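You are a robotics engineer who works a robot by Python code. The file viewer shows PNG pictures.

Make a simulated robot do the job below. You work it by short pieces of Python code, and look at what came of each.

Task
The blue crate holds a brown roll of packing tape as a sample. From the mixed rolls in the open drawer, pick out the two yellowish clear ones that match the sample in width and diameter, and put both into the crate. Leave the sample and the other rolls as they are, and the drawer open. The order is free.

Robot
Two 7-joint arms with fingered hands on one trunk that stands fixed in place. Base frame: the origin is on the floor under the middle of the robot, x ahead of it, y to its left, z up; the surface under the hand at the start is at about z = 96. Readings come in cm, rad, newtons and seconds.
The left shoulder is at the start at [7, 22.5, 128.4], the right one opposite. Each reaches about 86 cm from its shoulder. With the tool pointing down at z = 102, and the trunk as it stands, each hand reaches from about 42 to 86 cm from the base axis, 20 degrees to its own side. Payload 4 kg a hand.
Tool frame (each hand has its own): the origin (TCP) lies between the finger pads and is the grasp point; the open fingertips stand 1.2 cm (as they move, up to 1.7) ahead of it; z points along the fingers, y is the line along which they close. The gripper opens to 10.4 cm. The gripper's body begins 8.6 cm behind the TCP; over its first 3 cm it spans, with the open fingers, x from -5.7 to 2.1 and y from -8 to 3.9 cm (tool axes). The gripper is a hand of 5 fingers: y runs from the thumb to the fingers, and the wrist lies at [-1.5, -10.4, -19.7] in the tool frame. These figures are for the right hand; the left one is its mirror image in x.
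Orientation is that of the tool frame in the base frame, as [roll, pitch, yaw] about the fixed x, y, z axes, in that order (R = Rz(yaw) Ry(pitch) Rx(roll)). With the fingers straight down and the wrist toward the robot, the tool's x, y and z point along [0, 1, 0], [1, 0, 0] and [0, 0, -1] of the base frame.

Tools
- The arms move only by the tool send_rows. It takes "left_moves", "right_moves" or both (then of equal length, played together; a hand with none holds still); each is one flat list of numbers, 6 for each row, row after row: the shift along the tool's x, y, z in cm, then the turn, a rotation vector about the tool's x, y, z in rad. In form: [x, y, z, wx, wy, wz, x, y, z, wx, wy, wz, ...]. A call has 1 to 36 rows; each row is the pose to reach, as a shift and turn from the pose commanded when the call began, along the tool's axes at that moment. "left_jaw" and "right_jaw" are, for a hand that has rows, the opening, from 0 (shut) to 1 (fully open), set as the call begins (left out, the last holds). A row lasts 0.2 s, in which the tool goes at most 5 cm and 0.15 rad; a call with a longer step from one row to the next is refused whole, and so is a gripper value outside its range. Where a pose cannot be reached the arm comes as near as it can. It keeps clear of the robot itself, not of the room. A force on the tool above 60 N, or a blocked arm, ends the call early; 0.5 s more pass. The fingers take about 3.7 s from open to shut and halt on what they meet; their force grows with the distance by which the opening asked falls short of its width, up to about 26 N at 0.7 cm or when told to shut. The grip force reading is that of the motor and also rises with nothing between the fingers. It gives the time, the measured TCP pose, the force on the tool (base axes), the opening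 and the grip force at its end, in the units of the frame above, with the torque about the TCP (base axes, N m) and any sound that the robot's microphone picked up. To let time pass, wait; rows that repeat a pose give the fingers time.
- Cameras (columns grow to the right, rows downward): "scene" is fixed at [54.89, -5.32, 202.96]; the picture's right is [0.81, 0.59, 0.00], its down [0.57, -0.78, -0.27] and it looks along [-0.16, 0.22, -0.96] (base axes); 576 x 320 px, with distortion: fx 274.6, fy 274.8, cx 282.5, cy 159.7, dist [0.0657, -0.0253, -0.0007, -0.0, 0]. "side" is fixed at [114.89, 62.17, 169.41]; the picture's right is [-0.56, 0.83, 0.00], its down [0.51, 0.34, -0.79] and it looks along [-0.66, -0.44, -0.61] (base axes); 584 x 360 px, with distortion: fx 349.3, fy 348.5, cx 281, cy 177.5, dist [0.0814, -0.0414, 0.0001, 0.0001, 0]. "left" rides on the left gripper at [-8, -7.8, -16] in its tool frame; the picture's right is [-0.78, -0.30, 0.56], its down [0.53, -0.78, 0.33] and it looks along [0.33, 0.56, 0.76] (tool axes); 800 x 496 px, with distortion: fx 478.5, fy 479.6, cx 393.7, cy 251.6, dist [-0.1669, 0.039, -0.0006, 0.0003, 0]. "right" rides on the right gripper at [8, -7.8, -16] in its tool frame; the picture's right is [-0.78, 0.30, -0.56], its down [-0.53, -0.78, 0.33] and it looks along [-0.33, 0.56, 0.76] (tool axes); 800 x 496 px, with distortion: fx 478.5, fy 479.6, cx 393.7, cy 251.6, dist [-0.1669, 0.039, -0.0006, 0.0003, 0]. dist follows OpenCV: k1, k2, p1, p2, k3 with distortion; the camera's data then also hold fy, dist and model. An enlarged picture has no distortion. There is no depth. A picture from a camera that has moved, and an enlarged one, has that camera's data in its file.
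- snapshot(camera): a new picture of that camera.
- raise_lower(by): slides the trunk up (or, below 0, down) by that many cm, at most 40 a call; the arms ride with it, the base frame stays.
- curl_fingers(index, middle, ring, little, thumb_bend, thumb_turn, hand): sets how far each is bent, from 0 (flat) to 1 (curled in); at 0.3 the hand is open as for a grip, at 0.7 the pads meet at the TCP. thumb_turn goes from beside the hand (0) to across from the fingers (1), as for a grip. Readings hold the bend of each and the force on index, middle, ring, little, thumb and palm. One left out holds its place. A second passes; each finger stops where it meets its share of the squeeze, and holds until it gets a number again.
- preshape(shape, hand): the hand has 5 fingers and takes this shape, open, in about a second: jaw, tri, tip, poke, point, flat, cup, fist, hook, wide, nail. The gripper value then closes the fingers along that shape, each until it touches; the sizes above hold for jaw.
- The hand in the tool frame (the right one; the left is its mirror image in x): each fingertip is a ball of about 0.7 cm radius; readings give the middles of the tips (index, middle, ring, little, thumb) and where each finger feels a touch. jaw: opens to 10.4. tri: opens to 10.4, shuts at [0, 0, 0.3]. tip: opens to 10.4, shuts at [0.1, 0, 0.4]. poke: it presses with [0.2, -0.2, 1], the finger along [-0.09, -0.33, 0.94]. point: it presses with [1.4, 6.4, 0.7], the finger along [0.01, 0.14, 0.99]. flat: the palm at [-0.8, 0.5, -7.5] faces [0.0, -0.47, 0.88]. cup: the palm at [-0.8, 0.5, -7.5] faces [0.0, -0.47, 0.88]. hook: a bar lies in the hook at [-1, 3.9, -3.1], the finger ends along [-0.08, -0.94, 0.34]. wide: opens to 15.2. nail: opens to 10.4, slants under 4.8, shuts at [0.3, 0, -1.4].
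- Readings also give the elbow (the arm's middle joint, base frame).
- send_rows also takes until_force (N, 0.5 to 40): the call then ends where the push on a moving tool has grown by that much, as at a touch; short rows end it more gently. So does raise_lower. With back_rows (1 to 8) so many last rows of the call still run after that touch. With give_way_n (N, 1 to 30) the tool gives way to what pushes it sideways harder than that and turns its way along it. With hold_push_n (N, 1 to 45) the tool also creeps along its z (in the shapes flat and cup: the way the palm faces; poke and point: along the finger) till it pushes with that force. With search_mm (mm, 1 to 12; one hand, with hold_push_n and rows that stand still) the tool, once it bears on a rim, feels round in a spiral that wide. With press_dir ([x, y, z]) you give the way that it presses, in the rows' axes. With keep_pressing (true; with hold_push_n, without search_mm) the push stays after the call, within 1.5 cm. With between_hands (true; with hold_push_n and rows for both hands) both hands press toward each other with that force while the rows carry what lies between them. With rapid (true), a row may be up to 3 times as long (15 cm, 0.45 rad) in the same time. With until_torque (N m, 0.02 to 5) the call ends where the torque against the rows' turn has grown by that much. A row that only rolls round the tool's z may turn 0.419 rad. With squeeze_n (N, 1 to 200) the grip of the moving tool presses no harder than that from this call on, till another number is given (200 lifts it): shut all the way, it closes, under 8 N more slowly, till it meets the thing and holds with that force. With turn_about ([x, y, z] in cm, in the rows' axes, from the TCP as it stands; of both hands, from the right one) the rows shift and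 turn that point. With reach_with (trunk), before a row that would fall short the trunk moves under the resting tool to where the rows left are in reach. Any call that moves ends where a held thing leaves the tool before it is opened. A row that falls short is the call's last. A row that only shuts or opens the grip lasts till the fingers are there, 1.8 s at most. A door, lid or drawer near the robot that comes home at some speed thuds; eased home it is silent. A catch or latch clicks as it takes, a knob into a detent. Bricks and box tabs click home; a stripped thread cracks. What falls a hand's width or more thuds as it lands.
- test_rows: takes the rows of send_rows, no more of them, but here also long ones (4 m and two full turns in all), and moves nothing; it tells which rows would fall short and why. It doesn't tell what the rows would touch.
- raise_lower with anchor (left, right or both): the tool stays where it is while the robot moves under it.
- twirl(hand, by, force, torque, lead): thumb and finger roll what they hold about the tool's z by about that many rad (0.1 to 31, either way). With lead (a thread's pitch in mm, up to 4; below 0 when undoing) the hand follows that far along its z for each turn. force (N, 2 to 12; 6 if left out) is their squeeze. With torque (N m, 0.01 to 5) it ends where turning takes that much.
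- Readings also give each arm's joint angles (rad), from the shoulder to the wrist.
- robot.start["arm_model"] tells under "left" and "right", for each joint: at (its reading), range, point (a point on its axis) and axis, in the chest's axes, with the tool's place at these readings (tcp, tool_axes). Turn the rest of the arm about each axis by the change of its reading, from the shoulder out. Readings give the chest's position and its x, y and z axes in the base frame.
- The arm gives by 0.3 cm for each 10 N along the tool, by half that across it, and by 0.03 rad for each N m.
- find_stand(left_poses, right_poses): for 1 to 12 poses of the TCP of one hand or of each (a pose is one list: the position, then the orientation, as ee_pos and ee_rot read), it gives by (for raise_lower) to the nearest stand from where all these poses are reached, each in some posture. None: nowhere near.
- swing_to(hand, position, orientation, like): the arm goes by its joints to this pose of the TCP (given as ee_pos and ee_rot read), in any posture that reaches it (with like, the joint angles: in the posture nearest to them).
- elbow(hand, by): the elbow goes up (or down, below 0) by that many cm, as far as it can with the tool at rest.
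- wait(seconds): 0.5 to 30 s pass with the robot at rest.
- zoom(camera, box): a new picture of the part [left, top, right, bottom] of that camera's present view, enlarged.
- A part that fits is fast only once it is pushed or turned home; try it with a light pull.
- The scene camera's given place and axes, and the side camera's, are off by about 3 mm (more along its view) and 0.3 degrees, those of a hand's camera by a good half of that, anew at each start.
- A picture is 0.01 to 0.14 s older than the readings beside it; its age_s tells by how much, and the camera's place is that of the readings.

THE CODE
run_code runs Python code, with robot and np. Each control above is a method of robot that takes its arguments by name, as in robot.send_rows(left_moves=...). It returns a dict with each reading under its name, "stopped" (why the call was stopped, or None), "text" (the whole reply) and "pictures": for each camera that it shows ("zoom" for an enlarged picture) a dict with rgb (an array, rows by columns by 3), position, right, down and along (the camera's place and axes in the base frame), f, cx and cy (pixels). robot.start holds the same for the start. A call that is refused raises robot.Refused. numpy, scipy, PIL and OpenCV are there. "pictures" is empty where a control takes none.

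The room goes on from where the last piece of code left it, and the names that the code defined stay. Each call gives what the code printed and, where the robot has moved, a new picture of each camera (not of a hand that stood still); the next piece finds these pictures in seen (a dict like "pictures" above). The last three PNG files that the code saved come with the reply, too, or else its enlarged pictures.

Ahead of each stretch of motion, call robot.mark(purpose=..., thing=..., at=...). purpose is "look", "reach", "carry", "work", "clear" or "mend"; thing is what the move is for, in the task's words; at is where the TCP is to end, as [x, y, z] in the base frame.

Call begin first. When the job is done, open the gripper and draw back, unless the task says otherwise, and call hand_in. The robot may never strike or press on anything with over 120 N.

Request:
begin()

```text
The code runs in /workdir/runs/start0.
time_s: 0.0
left_ee_pos: [31.51, 42.14, 134.44]
left_ee_rot: [3.141, 0.0, 1.571]
left_wrist_force: [-1.0, -0.7, 0.2]
left_moment: [-0.02, 0.01, 0.0]
left_gripper_width: 10.35
left_finger_force: 0.1
left_shape: jaw
left_bend: [0.3, 0.3, 0.3, 0.3, 0.3, 0.97]
left_finger forces: [0.0, 0.0, 0.1, 0.0, 0.0, 0.0]
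left_fingertips: [[-0.59, 5.9, 0.28], [1.1, 5.92, 0.42], [2.75, 6.0, 0.03], [4.37, 5.67, -1.83], [0.01, -5.9, 0.23]]
left_joint angles: [1.089, 1.887, -0.237, 2.066, 1.929, -1.627, 0.398]
left_elbow: [-0.81, 53.93, 134.75]
right_ee_pos: [43.96, 4.45, 133.95]
right_ee_rot: [3.14, -0.001, 1.57]
right_wrist_force: [-0.2, -0.3, 0.2]
right_moment: [0.01, 0.01, 0.0]
right_gripper_width: 10.35
right_finger_force: 0.1
right_shape: jaw
right_bend: [0.3, 0.3, 0.3, 0.3, 0.3, 0.97]
right_finger forces: [0.0, 0.1, 0.1, 0.1, 0.0, 0.1]
right_fingertips: [[0.63, 5.8, 0.31], [-1.1, 5.96, 0.42], [-2.79, 5.9, 0.01], [-4.32, 5.73, -1.91], [-0.05, -5.92, 0.16]]
right_joint angles: [2.229, 0.218, -1.454, 1.731, -1.539, 1.686, -1.625]
right_elbow: [32.65, -27.69, 148.91]
trunk travel left (down, up): [-77.9, 16.1]
chest position: [-0.01, 0.08, 128.32]
chest axes: [[1.0, 0.0, -0.0001], [0.0, 1.0, -0.0002], [0.0001, 0.0002, 1.0]]
at 0 s; pictures: scene, right, left, side
```

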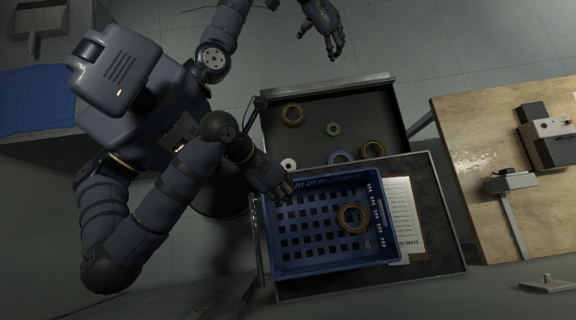

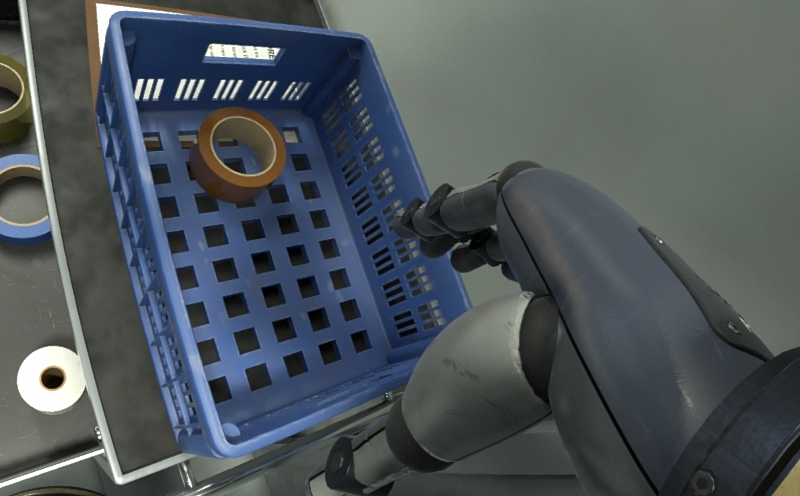

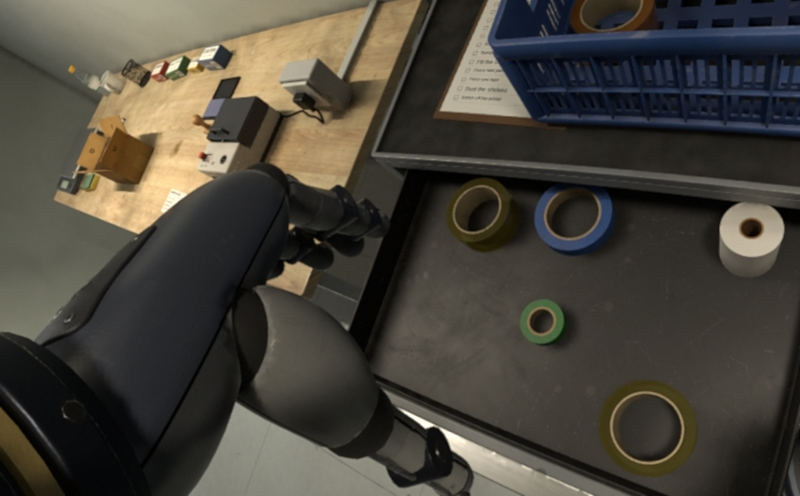

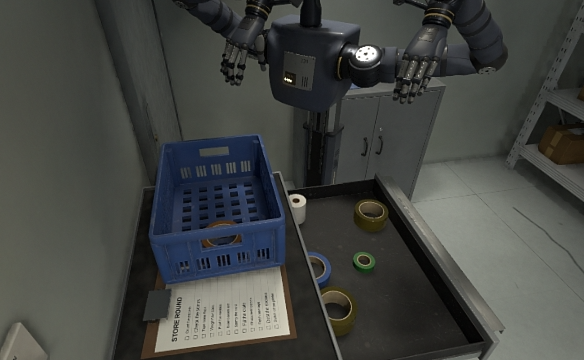

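```python
from PIL import Image
import cv2
print(robot.start.keys())
for k,p in robot.start['pictures'].items():
    print(k,{a:b for a,b in p.items() if a!='rgb'})
print(robot.start['arm_model'])
z1=robot.zoom(camera='scene',box=[250,65,420,195])
z2=robot.zoom(camera='side',box=[270,165,510,360])
z3=robot.zoom(camera='left',box=[350,130,800,496])
for z in (z1,z2,z3):
    print(z['text']); print({a:b for a,b in z['pictures']['zoom'].items() if a!='rgb'}, z['pictures']['zoom']['rgb'].shape)
```

```text
dict_keys(['stopped', 'text', 'time_s', 'left_ee_pos', 'left_ee_rot', 'left_wrist_force', 'left_moment', 'left_gripper_width', 'left_finger_force', 'left_shape', 'left_bend', 'left_finger forces', 'left_fingertips', 'left_joint angles', 'left_elbow', 'right_ee_pos', 'right_ee_rot', 'right_wrist_force', 'right_moment', 'right_gripper_width', 'right_finger_force', 'right_shape', 'right_bend', 'right_finger forces', 'right_fingertips', 'right_joint angles', 'right_elbow', 'trunk travel left (down, up)', 'chest position', 'chest axes', 'pictures', 'arm_model'])
scene {'position': array([ 54.89,  -5.32, 202.96]), 'right': array([0.8096, 0.587 , 0.    ]), 'down': array([ 0.5658, -0.7803, -0.2665]), 'along': array([-0.1564,  0.2157, -0.9638]), 'f': 274.6, 'cx': 282.5, 'cy': 159.7, 'fy': 274.8, 'dist': array([ 0.0657, -0.0253, -0.0007, -0.    ,  0.    ]), 'model': 'radial', 'age_s': 0.083}
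right {'position': array([ 36.13,  12.56, 150.08]), 'right': array([ 0.2979, -0.7754,  0.5568]), 'down': array([-0.7765, -0.5361, -0.3311]), 'along': array([ 0.5553, -0.3337, -0.7618]), 'f': 478.5, 'cx': 393.7, 'cy': 251.6, 'fy': 479.6, 'dist': array([-0.1669,  0.039 , -0.0006,  0.0003,  0.    ]), 'model': 'radial', 'age_s': 0.1}
left {'position': array([ 23.75,  34.22, 150.42]), 'right': array([-0.2956, -0.7771, -0.5556]), 'down': array([-0.7767,  0.5342, -0.3339]), 'along': array([ 0.5562,  0.3329, -0.7615]), 'f': 478.5, 'cx': 393.7, 'cy': 251.6, 'fy': 479.6, 'dist': array([-0.1669,  0.039 , -0.0006,  0.0003,  0.    ]), 'model': 'radial', 'age_s': 0.106}
side {'position': array([114.89,  62.17, 169.41]), 'right': array([-0.5556,  0.8315,  0.    ]), 'down': array([ 0.5101,  0.3408, -0.7897]), 'along': array([-0.6566, -0.4388, -0.6135]), 'f': 349.3, 'cx': 281.0, 'cy': 177.5, 'fy': 348.5, 'dist': array([ 0.0814, -0.0414,  0.0001,  0.0001,  0.    ]), 'model': 'radial', 'age_s': 0.1}
{'left': {'at': [1.08978, 1.8874, -0.23771, 2.0663, 1.92876, -1.62665, 0.39828], 'range': [[-1.15192, 2.96706], [-0.40143, 2.56563], [-2.56563, 2.56563], [0.03491, 2.51327], [-2.86234, 2.86234], [-2.00713, 2.00713], [-3.00197, 3.00197]], 'point': [[6.98, 15.47, 0.01], [6.98, 22.47, 0.01], [4.25, 31.88, 1.44], [-0.83, 53.98, 6.29], [6.25, 51.88, 13.2], [21.04, 43.71, 25.81], [24.35, 43.71, 21.42]], 'axis': [[0.0, -1.0, -0.0002], [0.4626, -0.0002, 0.8866], [0.2761, -0.9502, -0.1442], [0.7099, 0.3028, -0.6359], [-0.7013, 0.3875, -0.5984], [-0.3098, -0.9216, -0.2337], [-0.6019, -0.0002, 0.7986]], 'slides': [False, False, False, False, False, False, False], 'tcp': [31.48, 42.21, 6.09], 'tool_axes': [[0.0, 1.0, 0.0003], [1.0, 0.0, 0.0001], [0.0001, 0.0003, -1.0]]}, 'right': {'at': [2.22913, 0.21747,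 -1.45438, 1.73119, -1.53955, 1.68651, -1.6249], 'range': [[-1.15192, 2.96706], [-0.40143, 2.56563], [-2.56563, 2.56563], [0.03491, 2.51327], [-2.86234, 2.86234], [-2.00713, 2.00713], [-3.00197, 3.00197]], 'point': [[6.98, -15.53, 0.0], [6.98, -22.53, 0.0], [14.63, -24.66, 5.92], [32.66, -27.71, 20.17], [33.96, -17.98, 22.66], [33.41, 2.92, 25.29], [36.72, 2.92, 20.9]], 'axis': [[0.0, -1.0, -0.0002], [0.6119, 0.0002, -0.7909], [0.7723, -0.2158, 0.5975], [-0.6276, -0.1135, 0.7702], [-0.0262, 0.9918, 0.1248], [-0.7974, 0.0546, -0.601], [0.6019, 0.0001, -0.7985]], 'slides': [False, False, False, False, False, False, False], 'tcp': [43.86, 4.43, 5.56], 'tool_axes': [[0.0003, 1.0, 0.0003], [1.0, -0.0003, 0.0001], [0.0001, 0.0003, -1.0]]}}
2.48 times; it has an f, cx and cy of its own
{'position': array([ 54.89,  -5.32, 202.96]), 'right': array([0.8096, 0.587 , 0.    ]), 'down': array([ 0.5658, -0.7803, -0.2665]), 'along': array([-0.1564,  0.2157, -0.9638]), 'f': 681.0, 'cx': 160.1, 'cy': 232.5, 'age_s': 0.083} (320, 576, 3)
1.87 times; it has an f, cx and cy of its own
{'position': array([114.89,  62.17, 169.41]), 'right': array([-0.5556,  0.8315,  0.    ]), 'down': array([ 0.5101,  0.3408, -0.7897]), 'along': array([-0.6566, -0.4388, -0.6135]), 'f': 653.8, 'cx': 93.4, 'cy': 23.3, 'age_s': 0.1} (359, 584, 3)
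1.17 times; it has an f, cx and cy of its own
{'position': array([ 23.75,  34.22, 150.42]), 'right': array([-0.2956, -0.7771, -0.5556]), 'down': array([-0.7767,  0.5342, -0.3339]), 'along': array([ 0.5562,  0.3329, -0.7615]), 'f': 557.5, 'cx': 236.0, 'cy': 162.0, 'age_s': 0.106} (499, 800, 3)
at 0 s; pictures: 002_zoom.png, 003_zoom.png, 004_zoom.png
```

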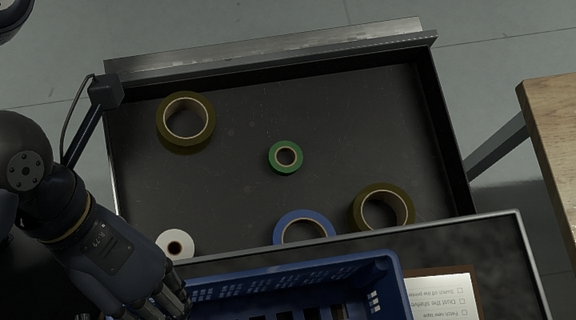

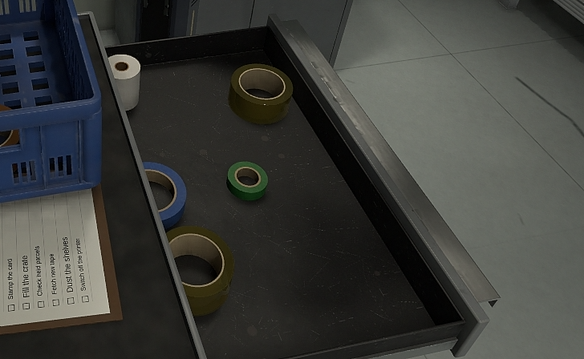

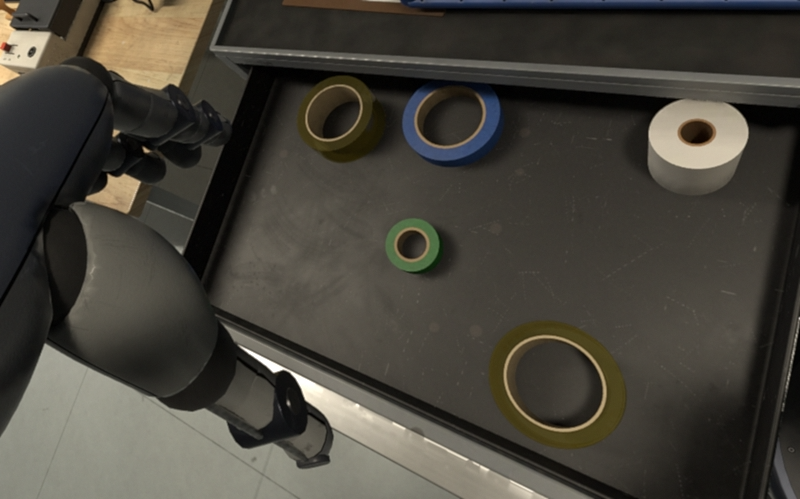

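```python
S=robot.start['pictures']
def ray(p,u,v):
    if 'dist' in p and p.get('dist') is not None:
        K=np.array([[p['f'],0,p['cx']],[0,p.get('fy',p['f']),p['cy']],[0,0,1]])
        x,y=cv2.undistortPoints(np.array([[[u,v]]],float),K,np.array(p['dist'],float))[0,0]
    else:
        x,y=(u-p['cx'])/p['f'],(v-p['cy'])/p['f']
    d=p['right']*x+p['down']*y+p['along']
    return np.array(p['position']),d/np.linalg.norm(d)
def onz(p,u,v,z):
    o,d=ray(p,u,v); return o+d*(z-o[2])/d[2]
def proj(p,P):
    P=np.atleast_2d(P)-p['position']
    x=P@p['right']/(P@p['along']); y=P@p['down']/(P@p['along'])
    if 'dist' in p and p.get('dist') is not None:
        k1,k2,p1,p2,k3=p['dist']; r2=x*x+y*y; s=1+k1*r2+k2*r2**2+k3*r2**3
        x,y=x*s+2*p1*x*y+p2*(r2+2*x*x), y*s+p1*(r2+2*y*y)+2*p2*x*y
    return np.c_[x*p['f']+p['cx'],y*p.get('fy',p['f'])+p['cy']]
def tri(*obs):
    A=np.zeros((3,3));b=np.zeros(3);rs=[]
    for p,u,v in obs:
        o,d=ray(p,u,v); M=np.eye(3)-np.outer(d,d);A+=M;b+=M@o;rs.append((o,M))
    P=np.linalg.solve(A,b)
    return P,[round(float(np.linalg.norm(M@(P-o))),2) for o,M in rs]
def Z(cam,u,v,h):
    return robot.zoom(camera=cam,box=[int(u-h),int(v-h),int(u+h),int(v+h)])['pictures']['zoom']
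zz={}
for n,c,u,v,h in [('A','scene',292,114,26),('A','side',371,215,30),('A','left',648,428,60),
                  ('B','scene',372,150,26),('B','side',338,311,34),('B','left',483,214,50),
                  ('S','scene',352,218,26),('S','side',221,237,32),('S','right',238,155,60)]:
    zz[n,c]=Z(c,u,v,h)
for n in 'ABS':
    ims=[zz[k]['rgb'] for k in zz if k[0]==n]
    W=sum(i.shape[1] for i in ims);H=max(i.shape[0] for i in ims)
    m=np.zeros((H,W,3),np.uint8);x=0
    for i in ims:
        m[:i.shape[0],x:x+i.shape[1]]=i; print(n,x,i.shape); x+=i.shape[1]
    m=(255*(m/255.)**0.7).astype(np.uint8)
    Image.fromarray(m).save(f'roll{n}.png')
```

```text
A 0 (320, 576, 3)
A 576 (359, 584, 3)
A 1160 (499, 800, 3)
B 0 (320, 576, 3)
B 576 (359, 584, 3)
B 1160 (499, 800, 3)
S 0 (320, 576, 3)
S 576 (359, 584, 3)
S 1160 (499, 800, 3)
at 0 s; pictures: rollA.png, rollB.png, rollS.png
```

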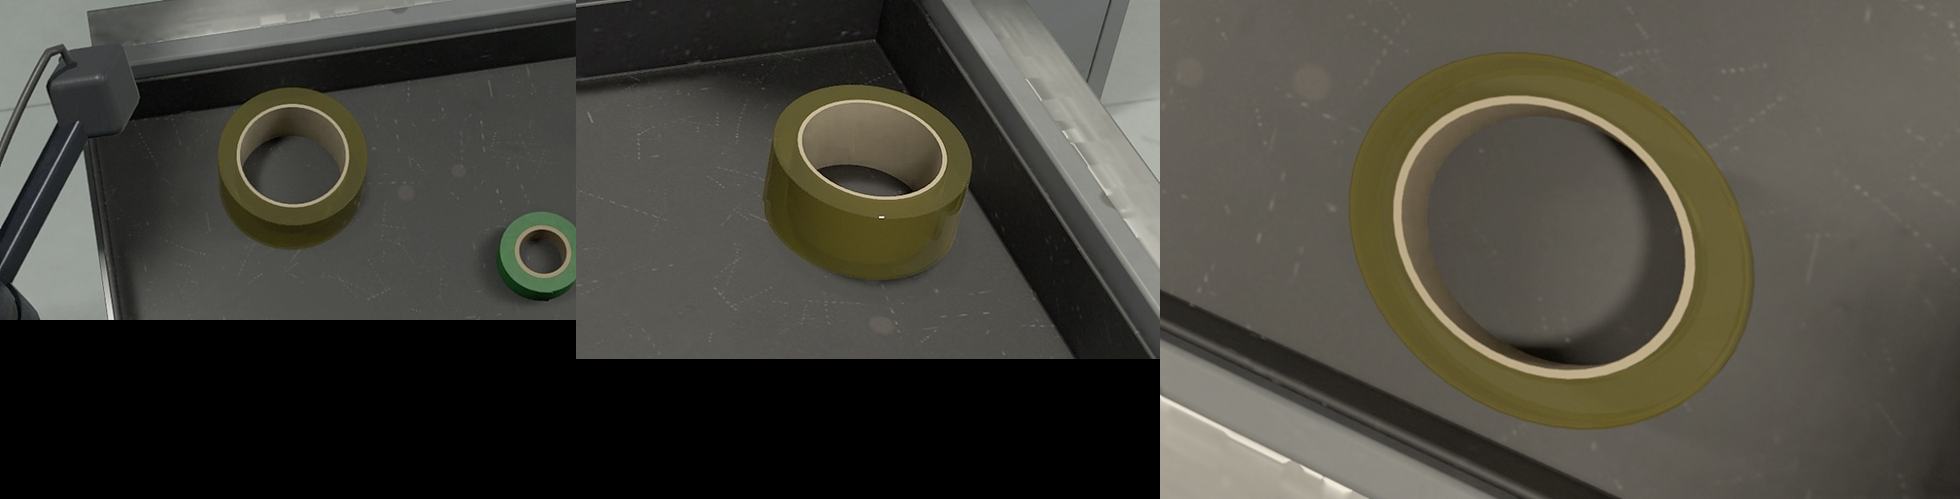

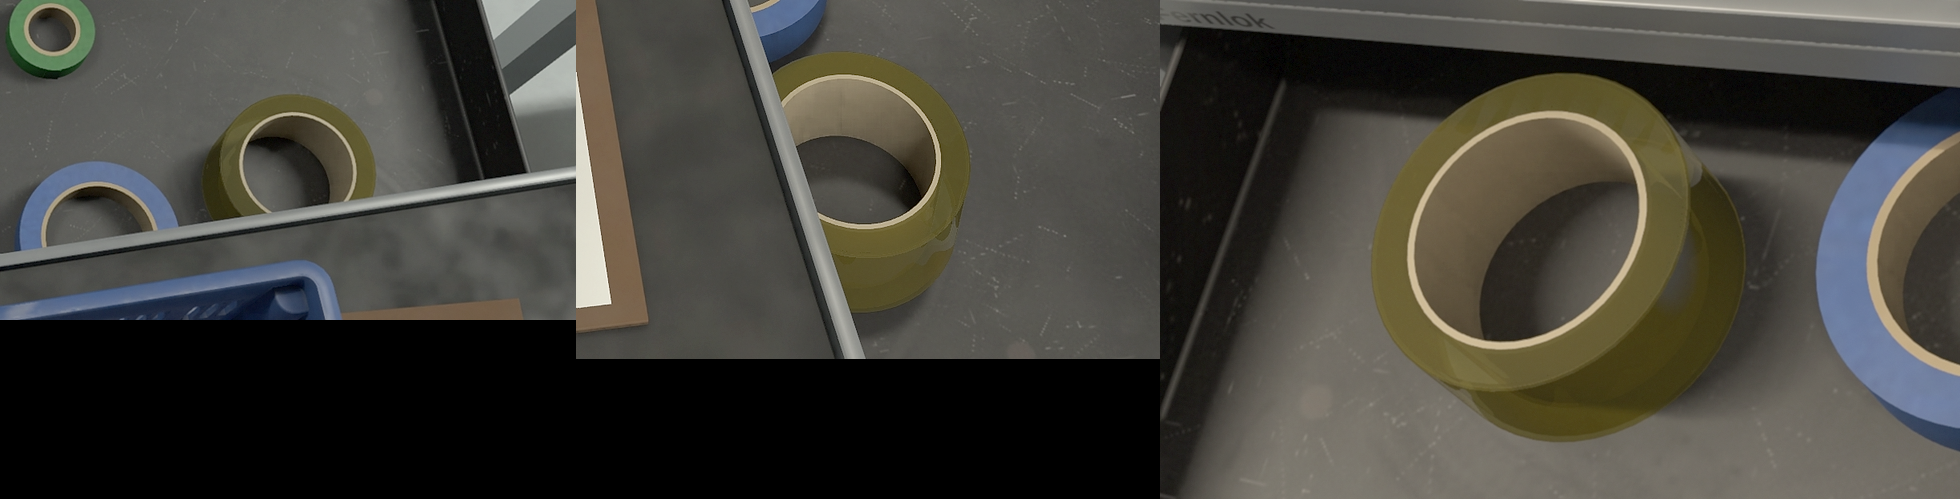

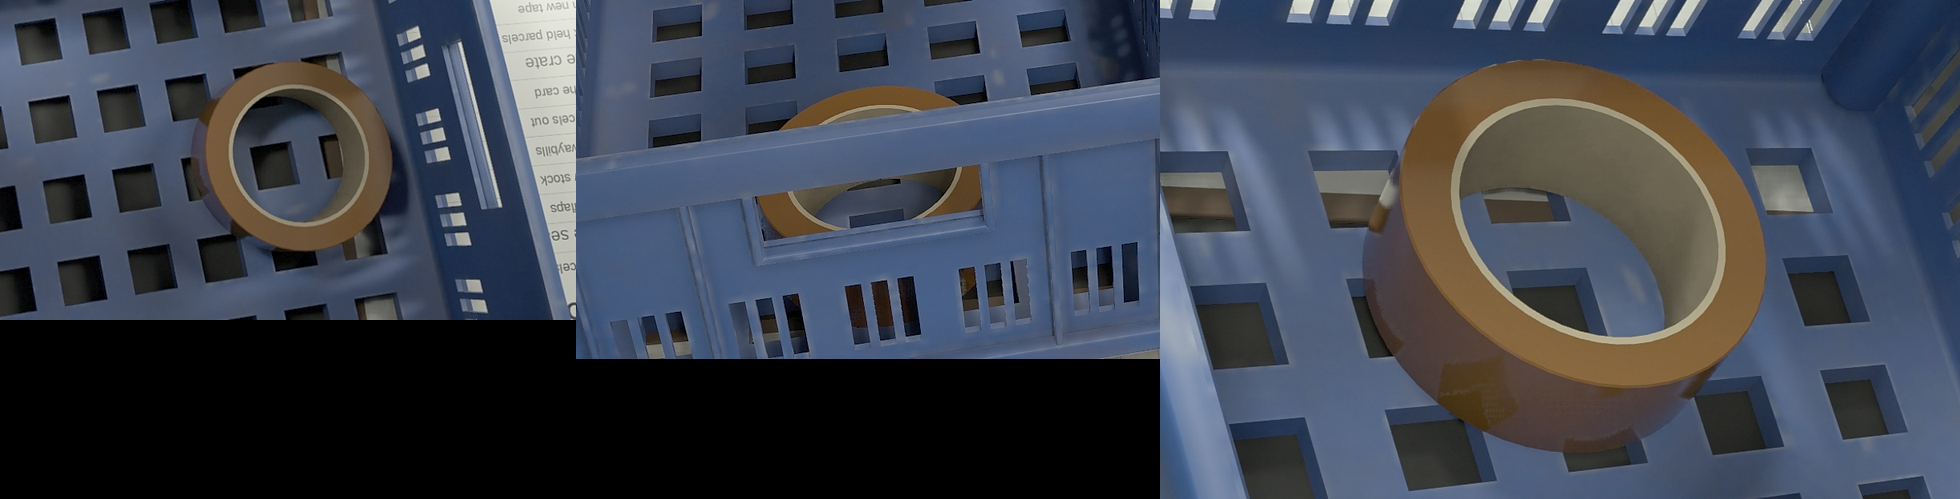

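```python
A,e=tri((zz['A','scene'],293,155.5),(zz['A','side'],872.5-576,149.5),(zz['A','left'],1544-1160,237.5));print('A',A,e)
B,e=tri((zz['B','scene'],298,167),(zz['B','side'],857-576,151.5),(zz['B','left'],1527-1160,230));print('B',B,e)
Sm,e=tri((zz['S','scene'],299,156),(zz['S','right'],1588-1160,221),(zz['S','side'],874-576,170));print('S',Sm,e)
def circ(c,r,z=None,n=90):
    t=np.linspace(0,2*np.pi,n); return np.c_[c[0]+r*np.cos(t),c[1]+r*np.sin(t),np.full(n,c[2] if z is None else z)]
def rad(p,pts,c):
    P=np.array([onz(p,u,v,c[2]) for u,v in pts]);
    M=np.c_[2*P[:,:2],np.ones(len(P))]; s=np.linalg.lstsq(M,(P[:,:2]**2).sum(1),rcond=None)[0]
    return s[:2].round(2), round(2*np.sqrt(s[2]+s[0]**2+s[1]**2),2)
print(rad(zz['A','left'],[(1349-1160,205),(1515-1160,52),(1754-1160,280),(1585-1160,430)],A))
print(rad(zz['B','left'],[(1372-1160,265),(1565-1160,73),(1690-1160,200),(1495-1160,391)],B))
print(rad(zz['S','right'],[(1399-1160,180),(1545-1160,60),(1766-1160,260),(1625-1160,387)],Sm))
for n,c in zip('ABS',(A,B,Sm)):
    ims=[]
    for k in zz:
        if k[0]!=n: continue
        im=(255*(zz[k]['rgb']/255.)**0.7).astype(np.uint8).copy()
        for r,dz in ((5.3,0),(5.3,-4.8),(3.8,0),(3.8,-4.8)):
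            for q in proj(zz[k],circ(c,r,c[2]+dz)): cv2.circle(im,(int(round(q[0])),int(round(q[1]))),1,(255,0,0) if dz==0 else (0,255,255),-1)
        ims.append(im)
    W=sum(i.shape[1] for i in ims);H=max(i.shape[0] for i in ims)
    m=np.zeros((H,W,3),np.uint8);x=0
    for i in ims:
        m[:i.shape[0],x:x+i.shape[1]]=i; x+=i.shape[1]
    Image.fromarray(m).save(f'roll{n}.png')
```

```text
A [27.70401406 39.69248767 89.97900081] [0.34, 0.16, 0.45]
B [65.68779586 45.57235154 89.94701047] [0.32, 0.19, 0.46]
S [ 71.52565668  14.8145174  101.95199331] [0.24, 0.19, 0.11]
(array([27.81, 39.3 ]), np.float64(10.74))
(array([65.58, 45.17]), np.float64(10.7))
(array([71.44, 14.6 ]), np.float64(10.88))
at 0 s; pictures: rollA.png, rollB.png, rollS.png
```

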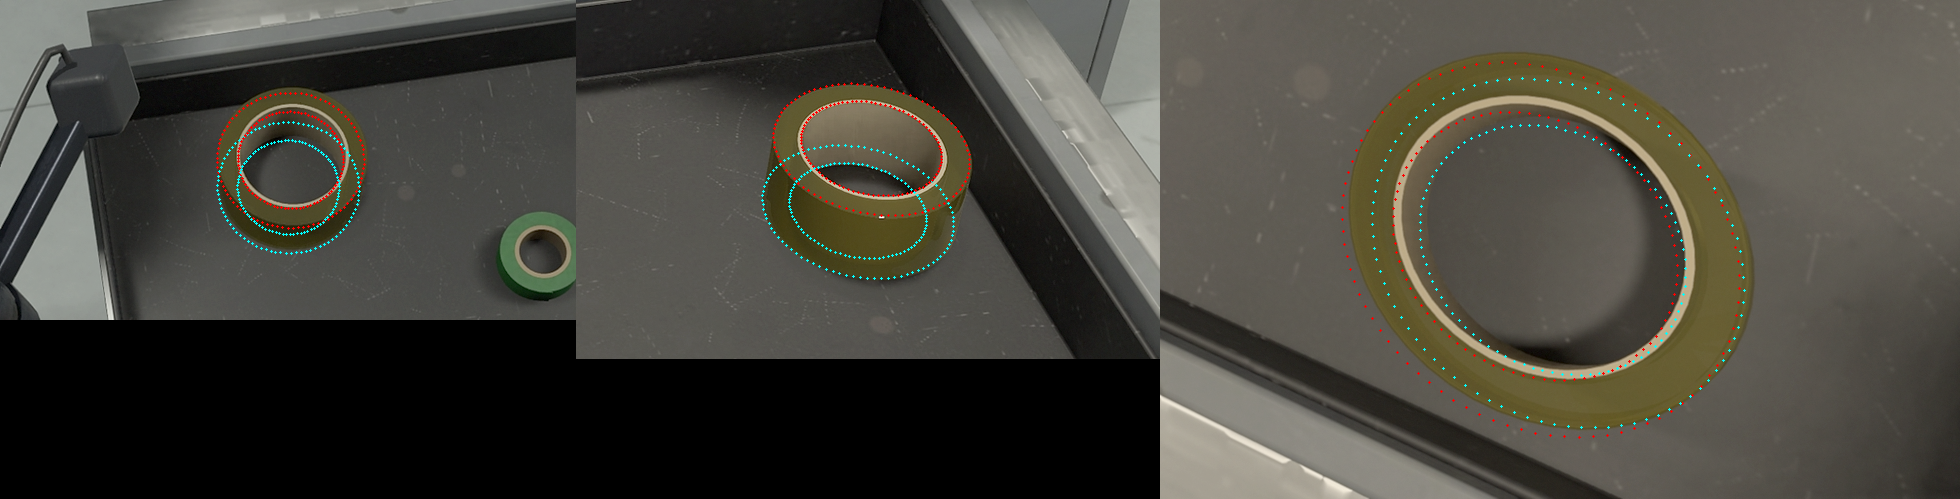

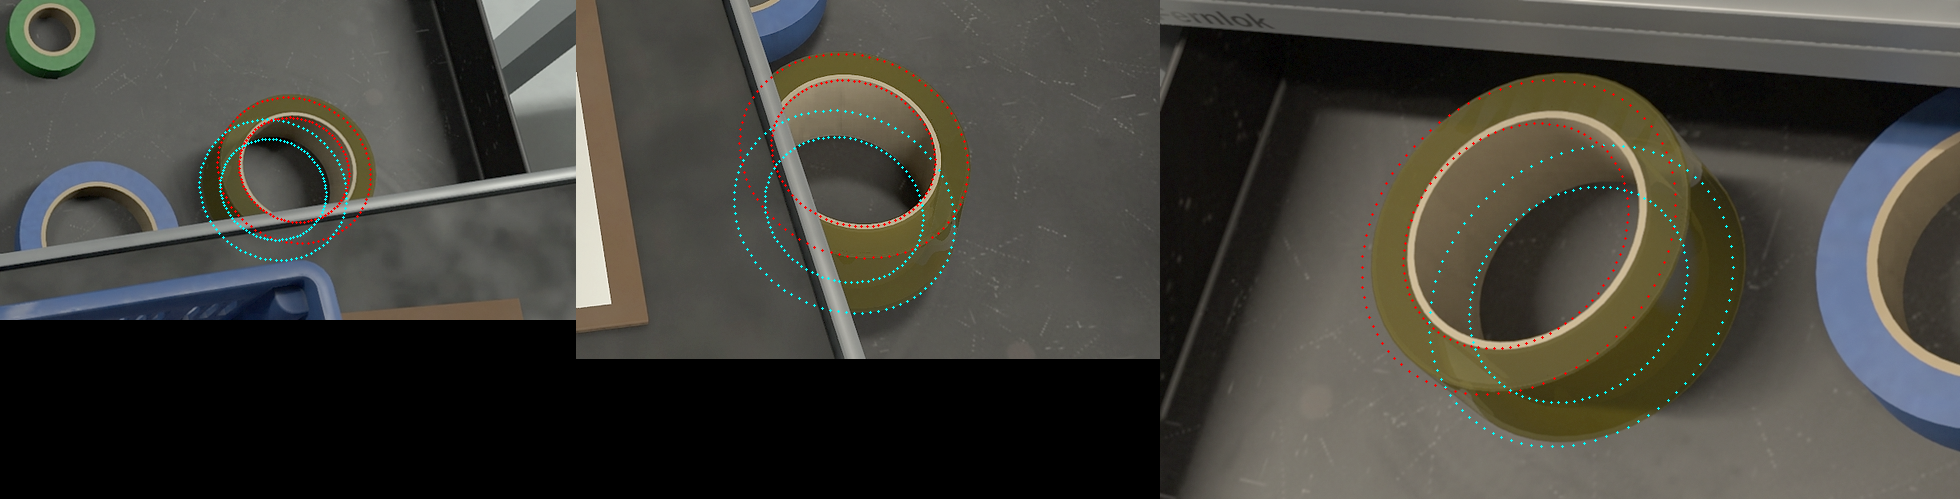

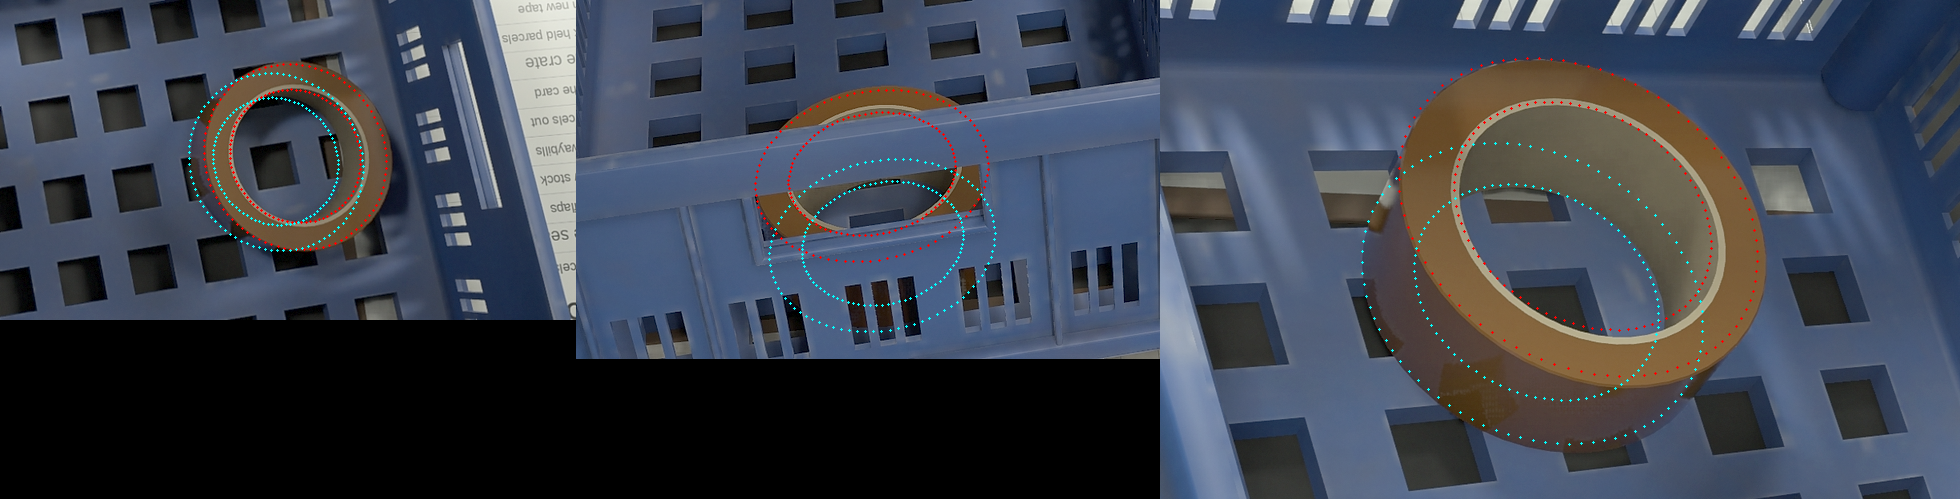

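```python
def g(im,y=0.65): return (255*(im/255.)**y).astype(np.uint8).copy()
zs=robot.zoom(camera='scene',box=[235,140,480,310])['pictures']['zoom']
zd=robot.zoom(camera='side',box=[110,120,400,360])['pictures']['zoom']
Image.fromarray(g(zs['rgb'])).resize((1728,960),Image.BICUBIC).save('a.png')
Image.fromarray(g(zd['rgb'])).resize((1752,1077),Image.BICUBIC).save('b.png')
Image.fromarray(g(S['left']['rgb'])).resize((1600,992),Image.BICUBIC).save('c.png')
```

```text
at 0 s; pictures: a.png, b.png, c.png
```

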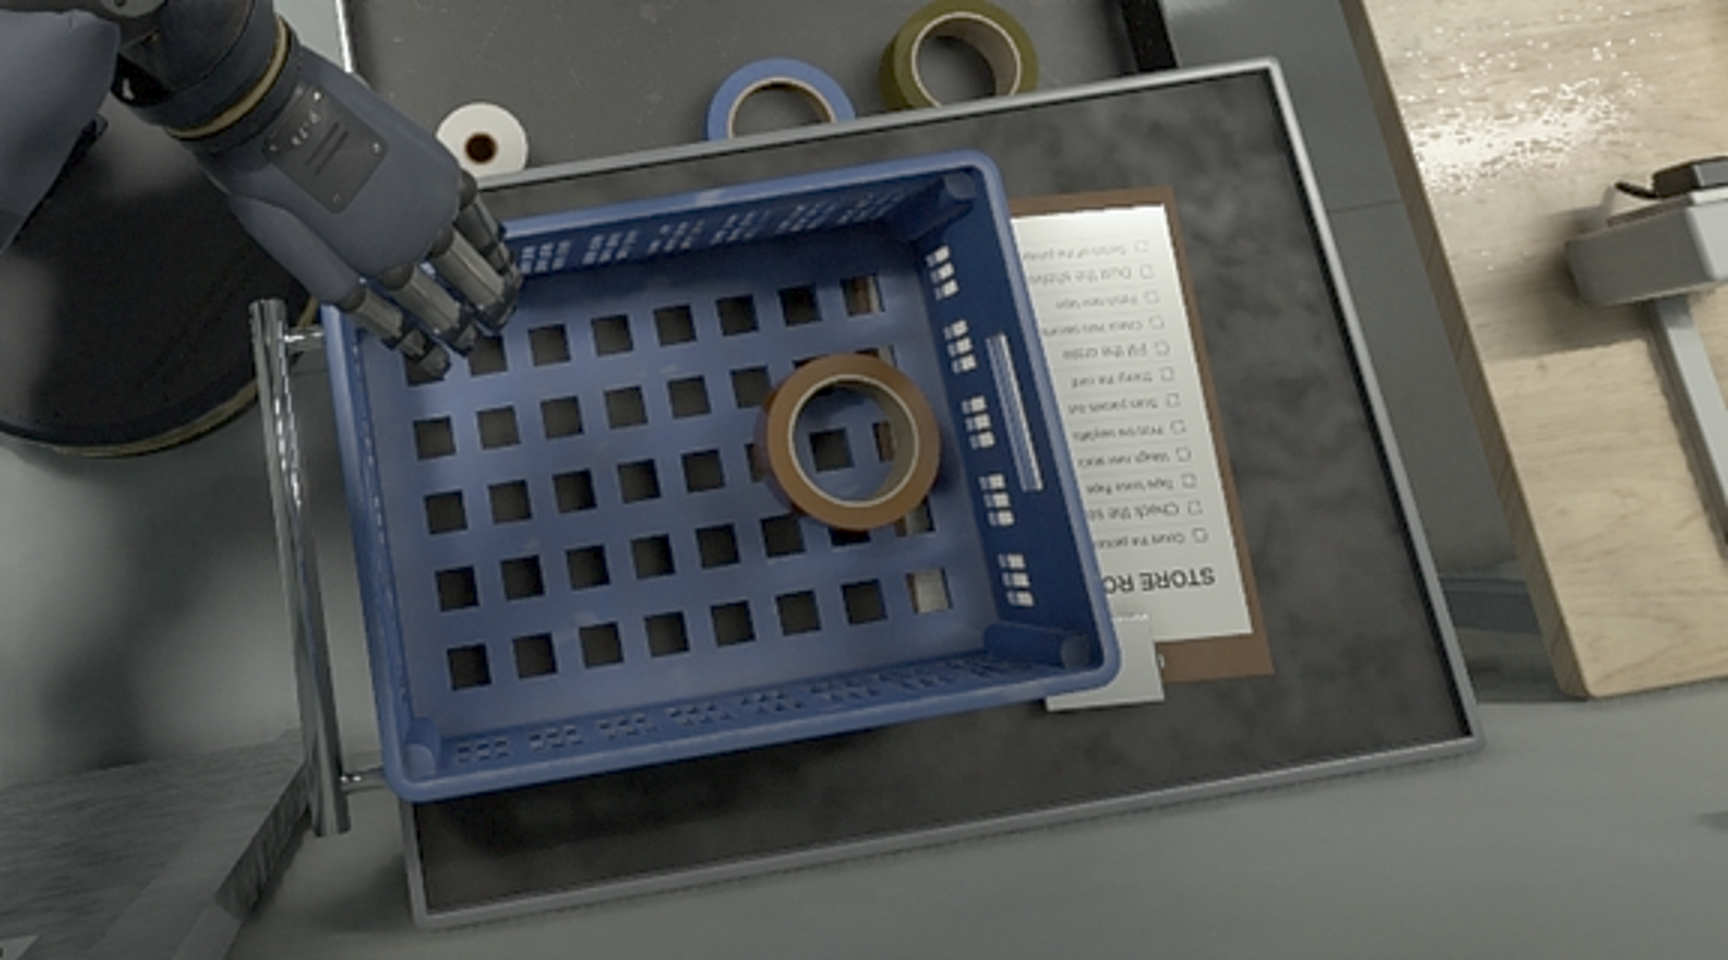

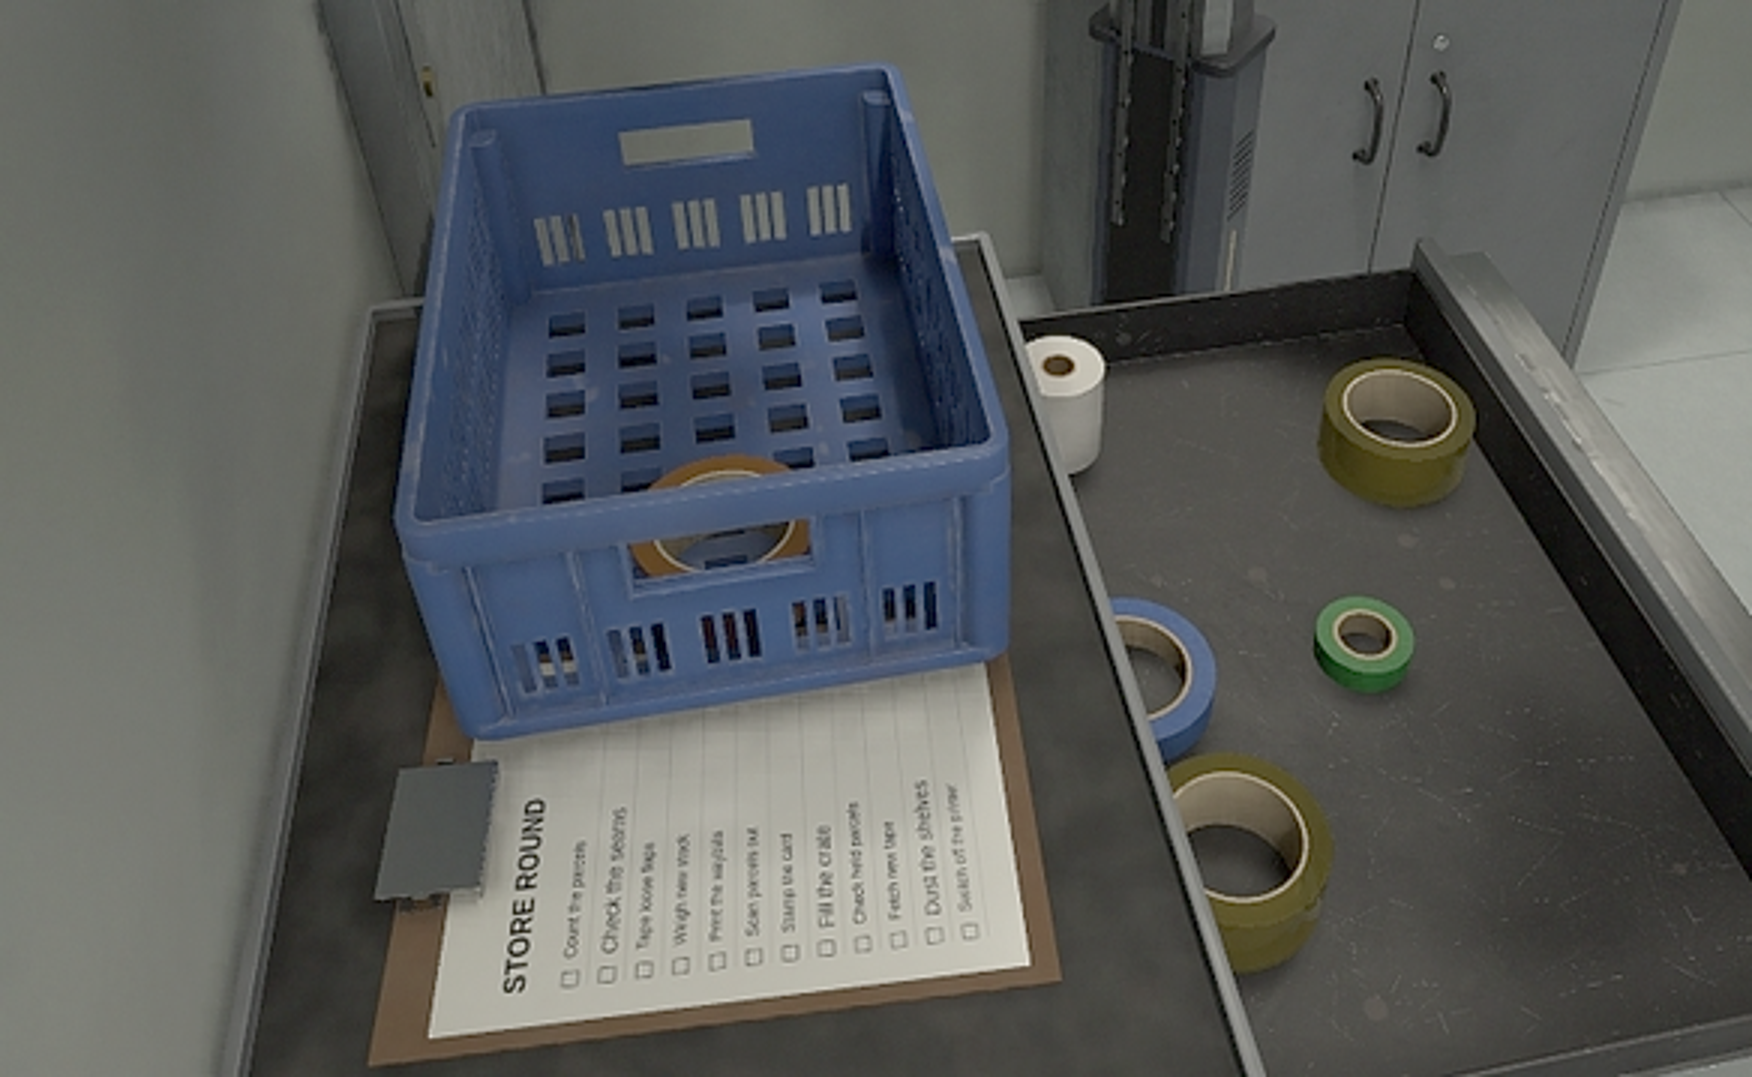

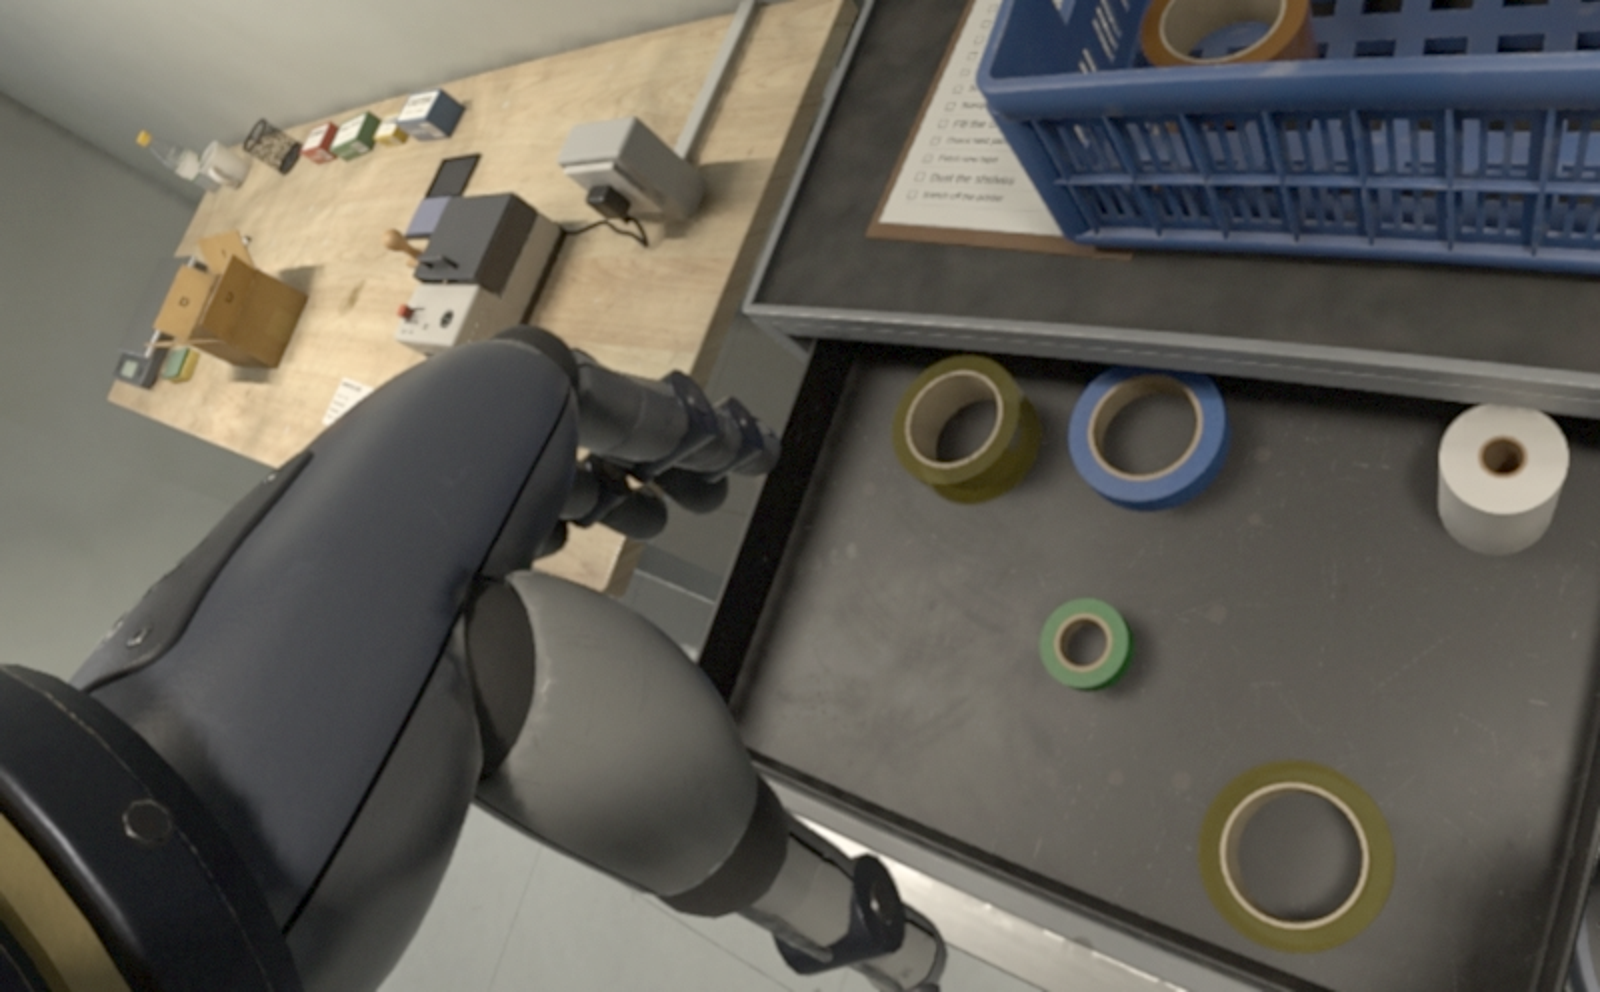

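```python
np.set_printoptions(precision=2,suppress=True)
a=lambda u,v:(zs,(u-1)/3,(v-1)/3); b=lambda u,v:(zd,(u-1)/3,(v-1)/3); c=lambda u,v:(S['left'],u/2,v/2); r=lambda u,v:(S['right'],u,v)
p1=z1['pictures']['zoom'];p2=z2['pictures']['zoom']
print('crate far-left',tri(a(985,160),b(1000,445),c(985,85),r(114,17)))
print('crate far-right',tri(a(1112,675),b(405,525),r(365,38)))
print('crate near-right',tri(a(398,790),b(460,108)))
print('crate near-left',tri(b(890,68),r(220,452)))
print('cart far-left',tri(a(1275,63),c(748,308)))
print('cart near-left',tri(b(985,236),r(120,480)))
print('cart near-right',tri(a(420,922),b(372,310)))
print('drawer floor near-front',tri((zz['A','side'],876-576,41),(zz['A','scene'],107,121)))
print('drawer front top near',tri((p2,271,16),(p1,104,73)))
print('drawer front top far',tri((p2,484,320),(p1,436,33)))
print('white',tri(a(480,147),b(1058,365),c(1502,456),r(53,377)))
print('green',tri((p1,286,156),b(1365,633),c(1084,643)))
print('blue',tri(a(780,132),c(1146,424)))
print('crate holes',tri(a(437,437),b(770,297)),tri(a(468,667),b(566,322)))
def top(p,z,x0=10,x1=100,y0=-25,y1=80,s=10):
    X,Y=np.meshgrid(np.arange(x1,x0,-1/s),np.arange(y1,y0,-1/s),indexing='ij')
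    uv=proj(p,np.c_[X.ravel(),Y.ravel(),np.full(X.size,z)]).astype(np.float32)
    im=cv2.remap(g(p['rgb']),uv[:,0].reshape(X.shape),uv[:,1].reshape(X.shape),cv2.INTER_CUBIC)
    for x in range(int(np.ceil(x0/10))*10,x1,10):
        cv2.line(im,(0,int((x1-x)*s)),(im.shape[1],int((x1-x)*s)),(255,255,0),1);cv2.putText(im,str(x),(2,int((x1-x)*s)-2),0,.5,(255,255,0))
    for y in range(int(np.ceil(y0/10))*10,y1,10):
        cv2.line(im,(int((y1-y)*s),0),(int((y1-y)*s),im.shape[0]),(255,255,0),1);cv2.putText(im,str(y),(int((y1-y)*s)+2,14),0,.5,(255,255,0))
    return im
Image.fromarray(top(S['left'],90)).save('a.png')
Image.fromarray(top(S['scene'],97.2)).save('b.png')
```

```text
crate far-left (array([ 67.06,  30.63, 113.17]), [0.46, 0.13, 0.33, 0.23])
crate far-right (array([ 87.35,  10.33, 113.37]), [0.19, 0.11, 0.13])
crate near-right (array([ 59.97, -16.9 , 112.76]), [0.02, 0.02])
crate near-left (array([ 39.45,   3.35, 112.34]), [0.03, 0.03])
cart far-left (array([82.59, 55.24, 96.55]), [0.45, 0.45])
cart near-left (array([34.24,  7.49, 96.26]), [0.19, 0.19])
cart near-right (array([ 66.32, -24.14,  96.39]), [0.15, 0.15])
drawer floor near-front (array([14.05, 35.4 , 86.19]), [0.32, 0.32])
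drawer front top near (array([12.88, 35.87, 94.5 ]), [1.07, 1.07])
drawer front top far (array([55.66, 78.86, 93.5 ]), [0.1, 0.1])
white (array([40.44, 18.25, 93.11]), [0.3, 0.14, 0.21, 0.32])
green (array([46.1 , 45.28, 87.34]), [0.37, 0.07, 0.42])
blue (array([57.24, 33.65, 88.27]), [0.17, 0.17])
crate holes (array([50.16, -0.07, 97.57]), [0.05, 0.05]) (array([ 60.13, -10.44,  97.34]), [0.01, 0.01])
at 0 s; pictures: a.png, b.png
```

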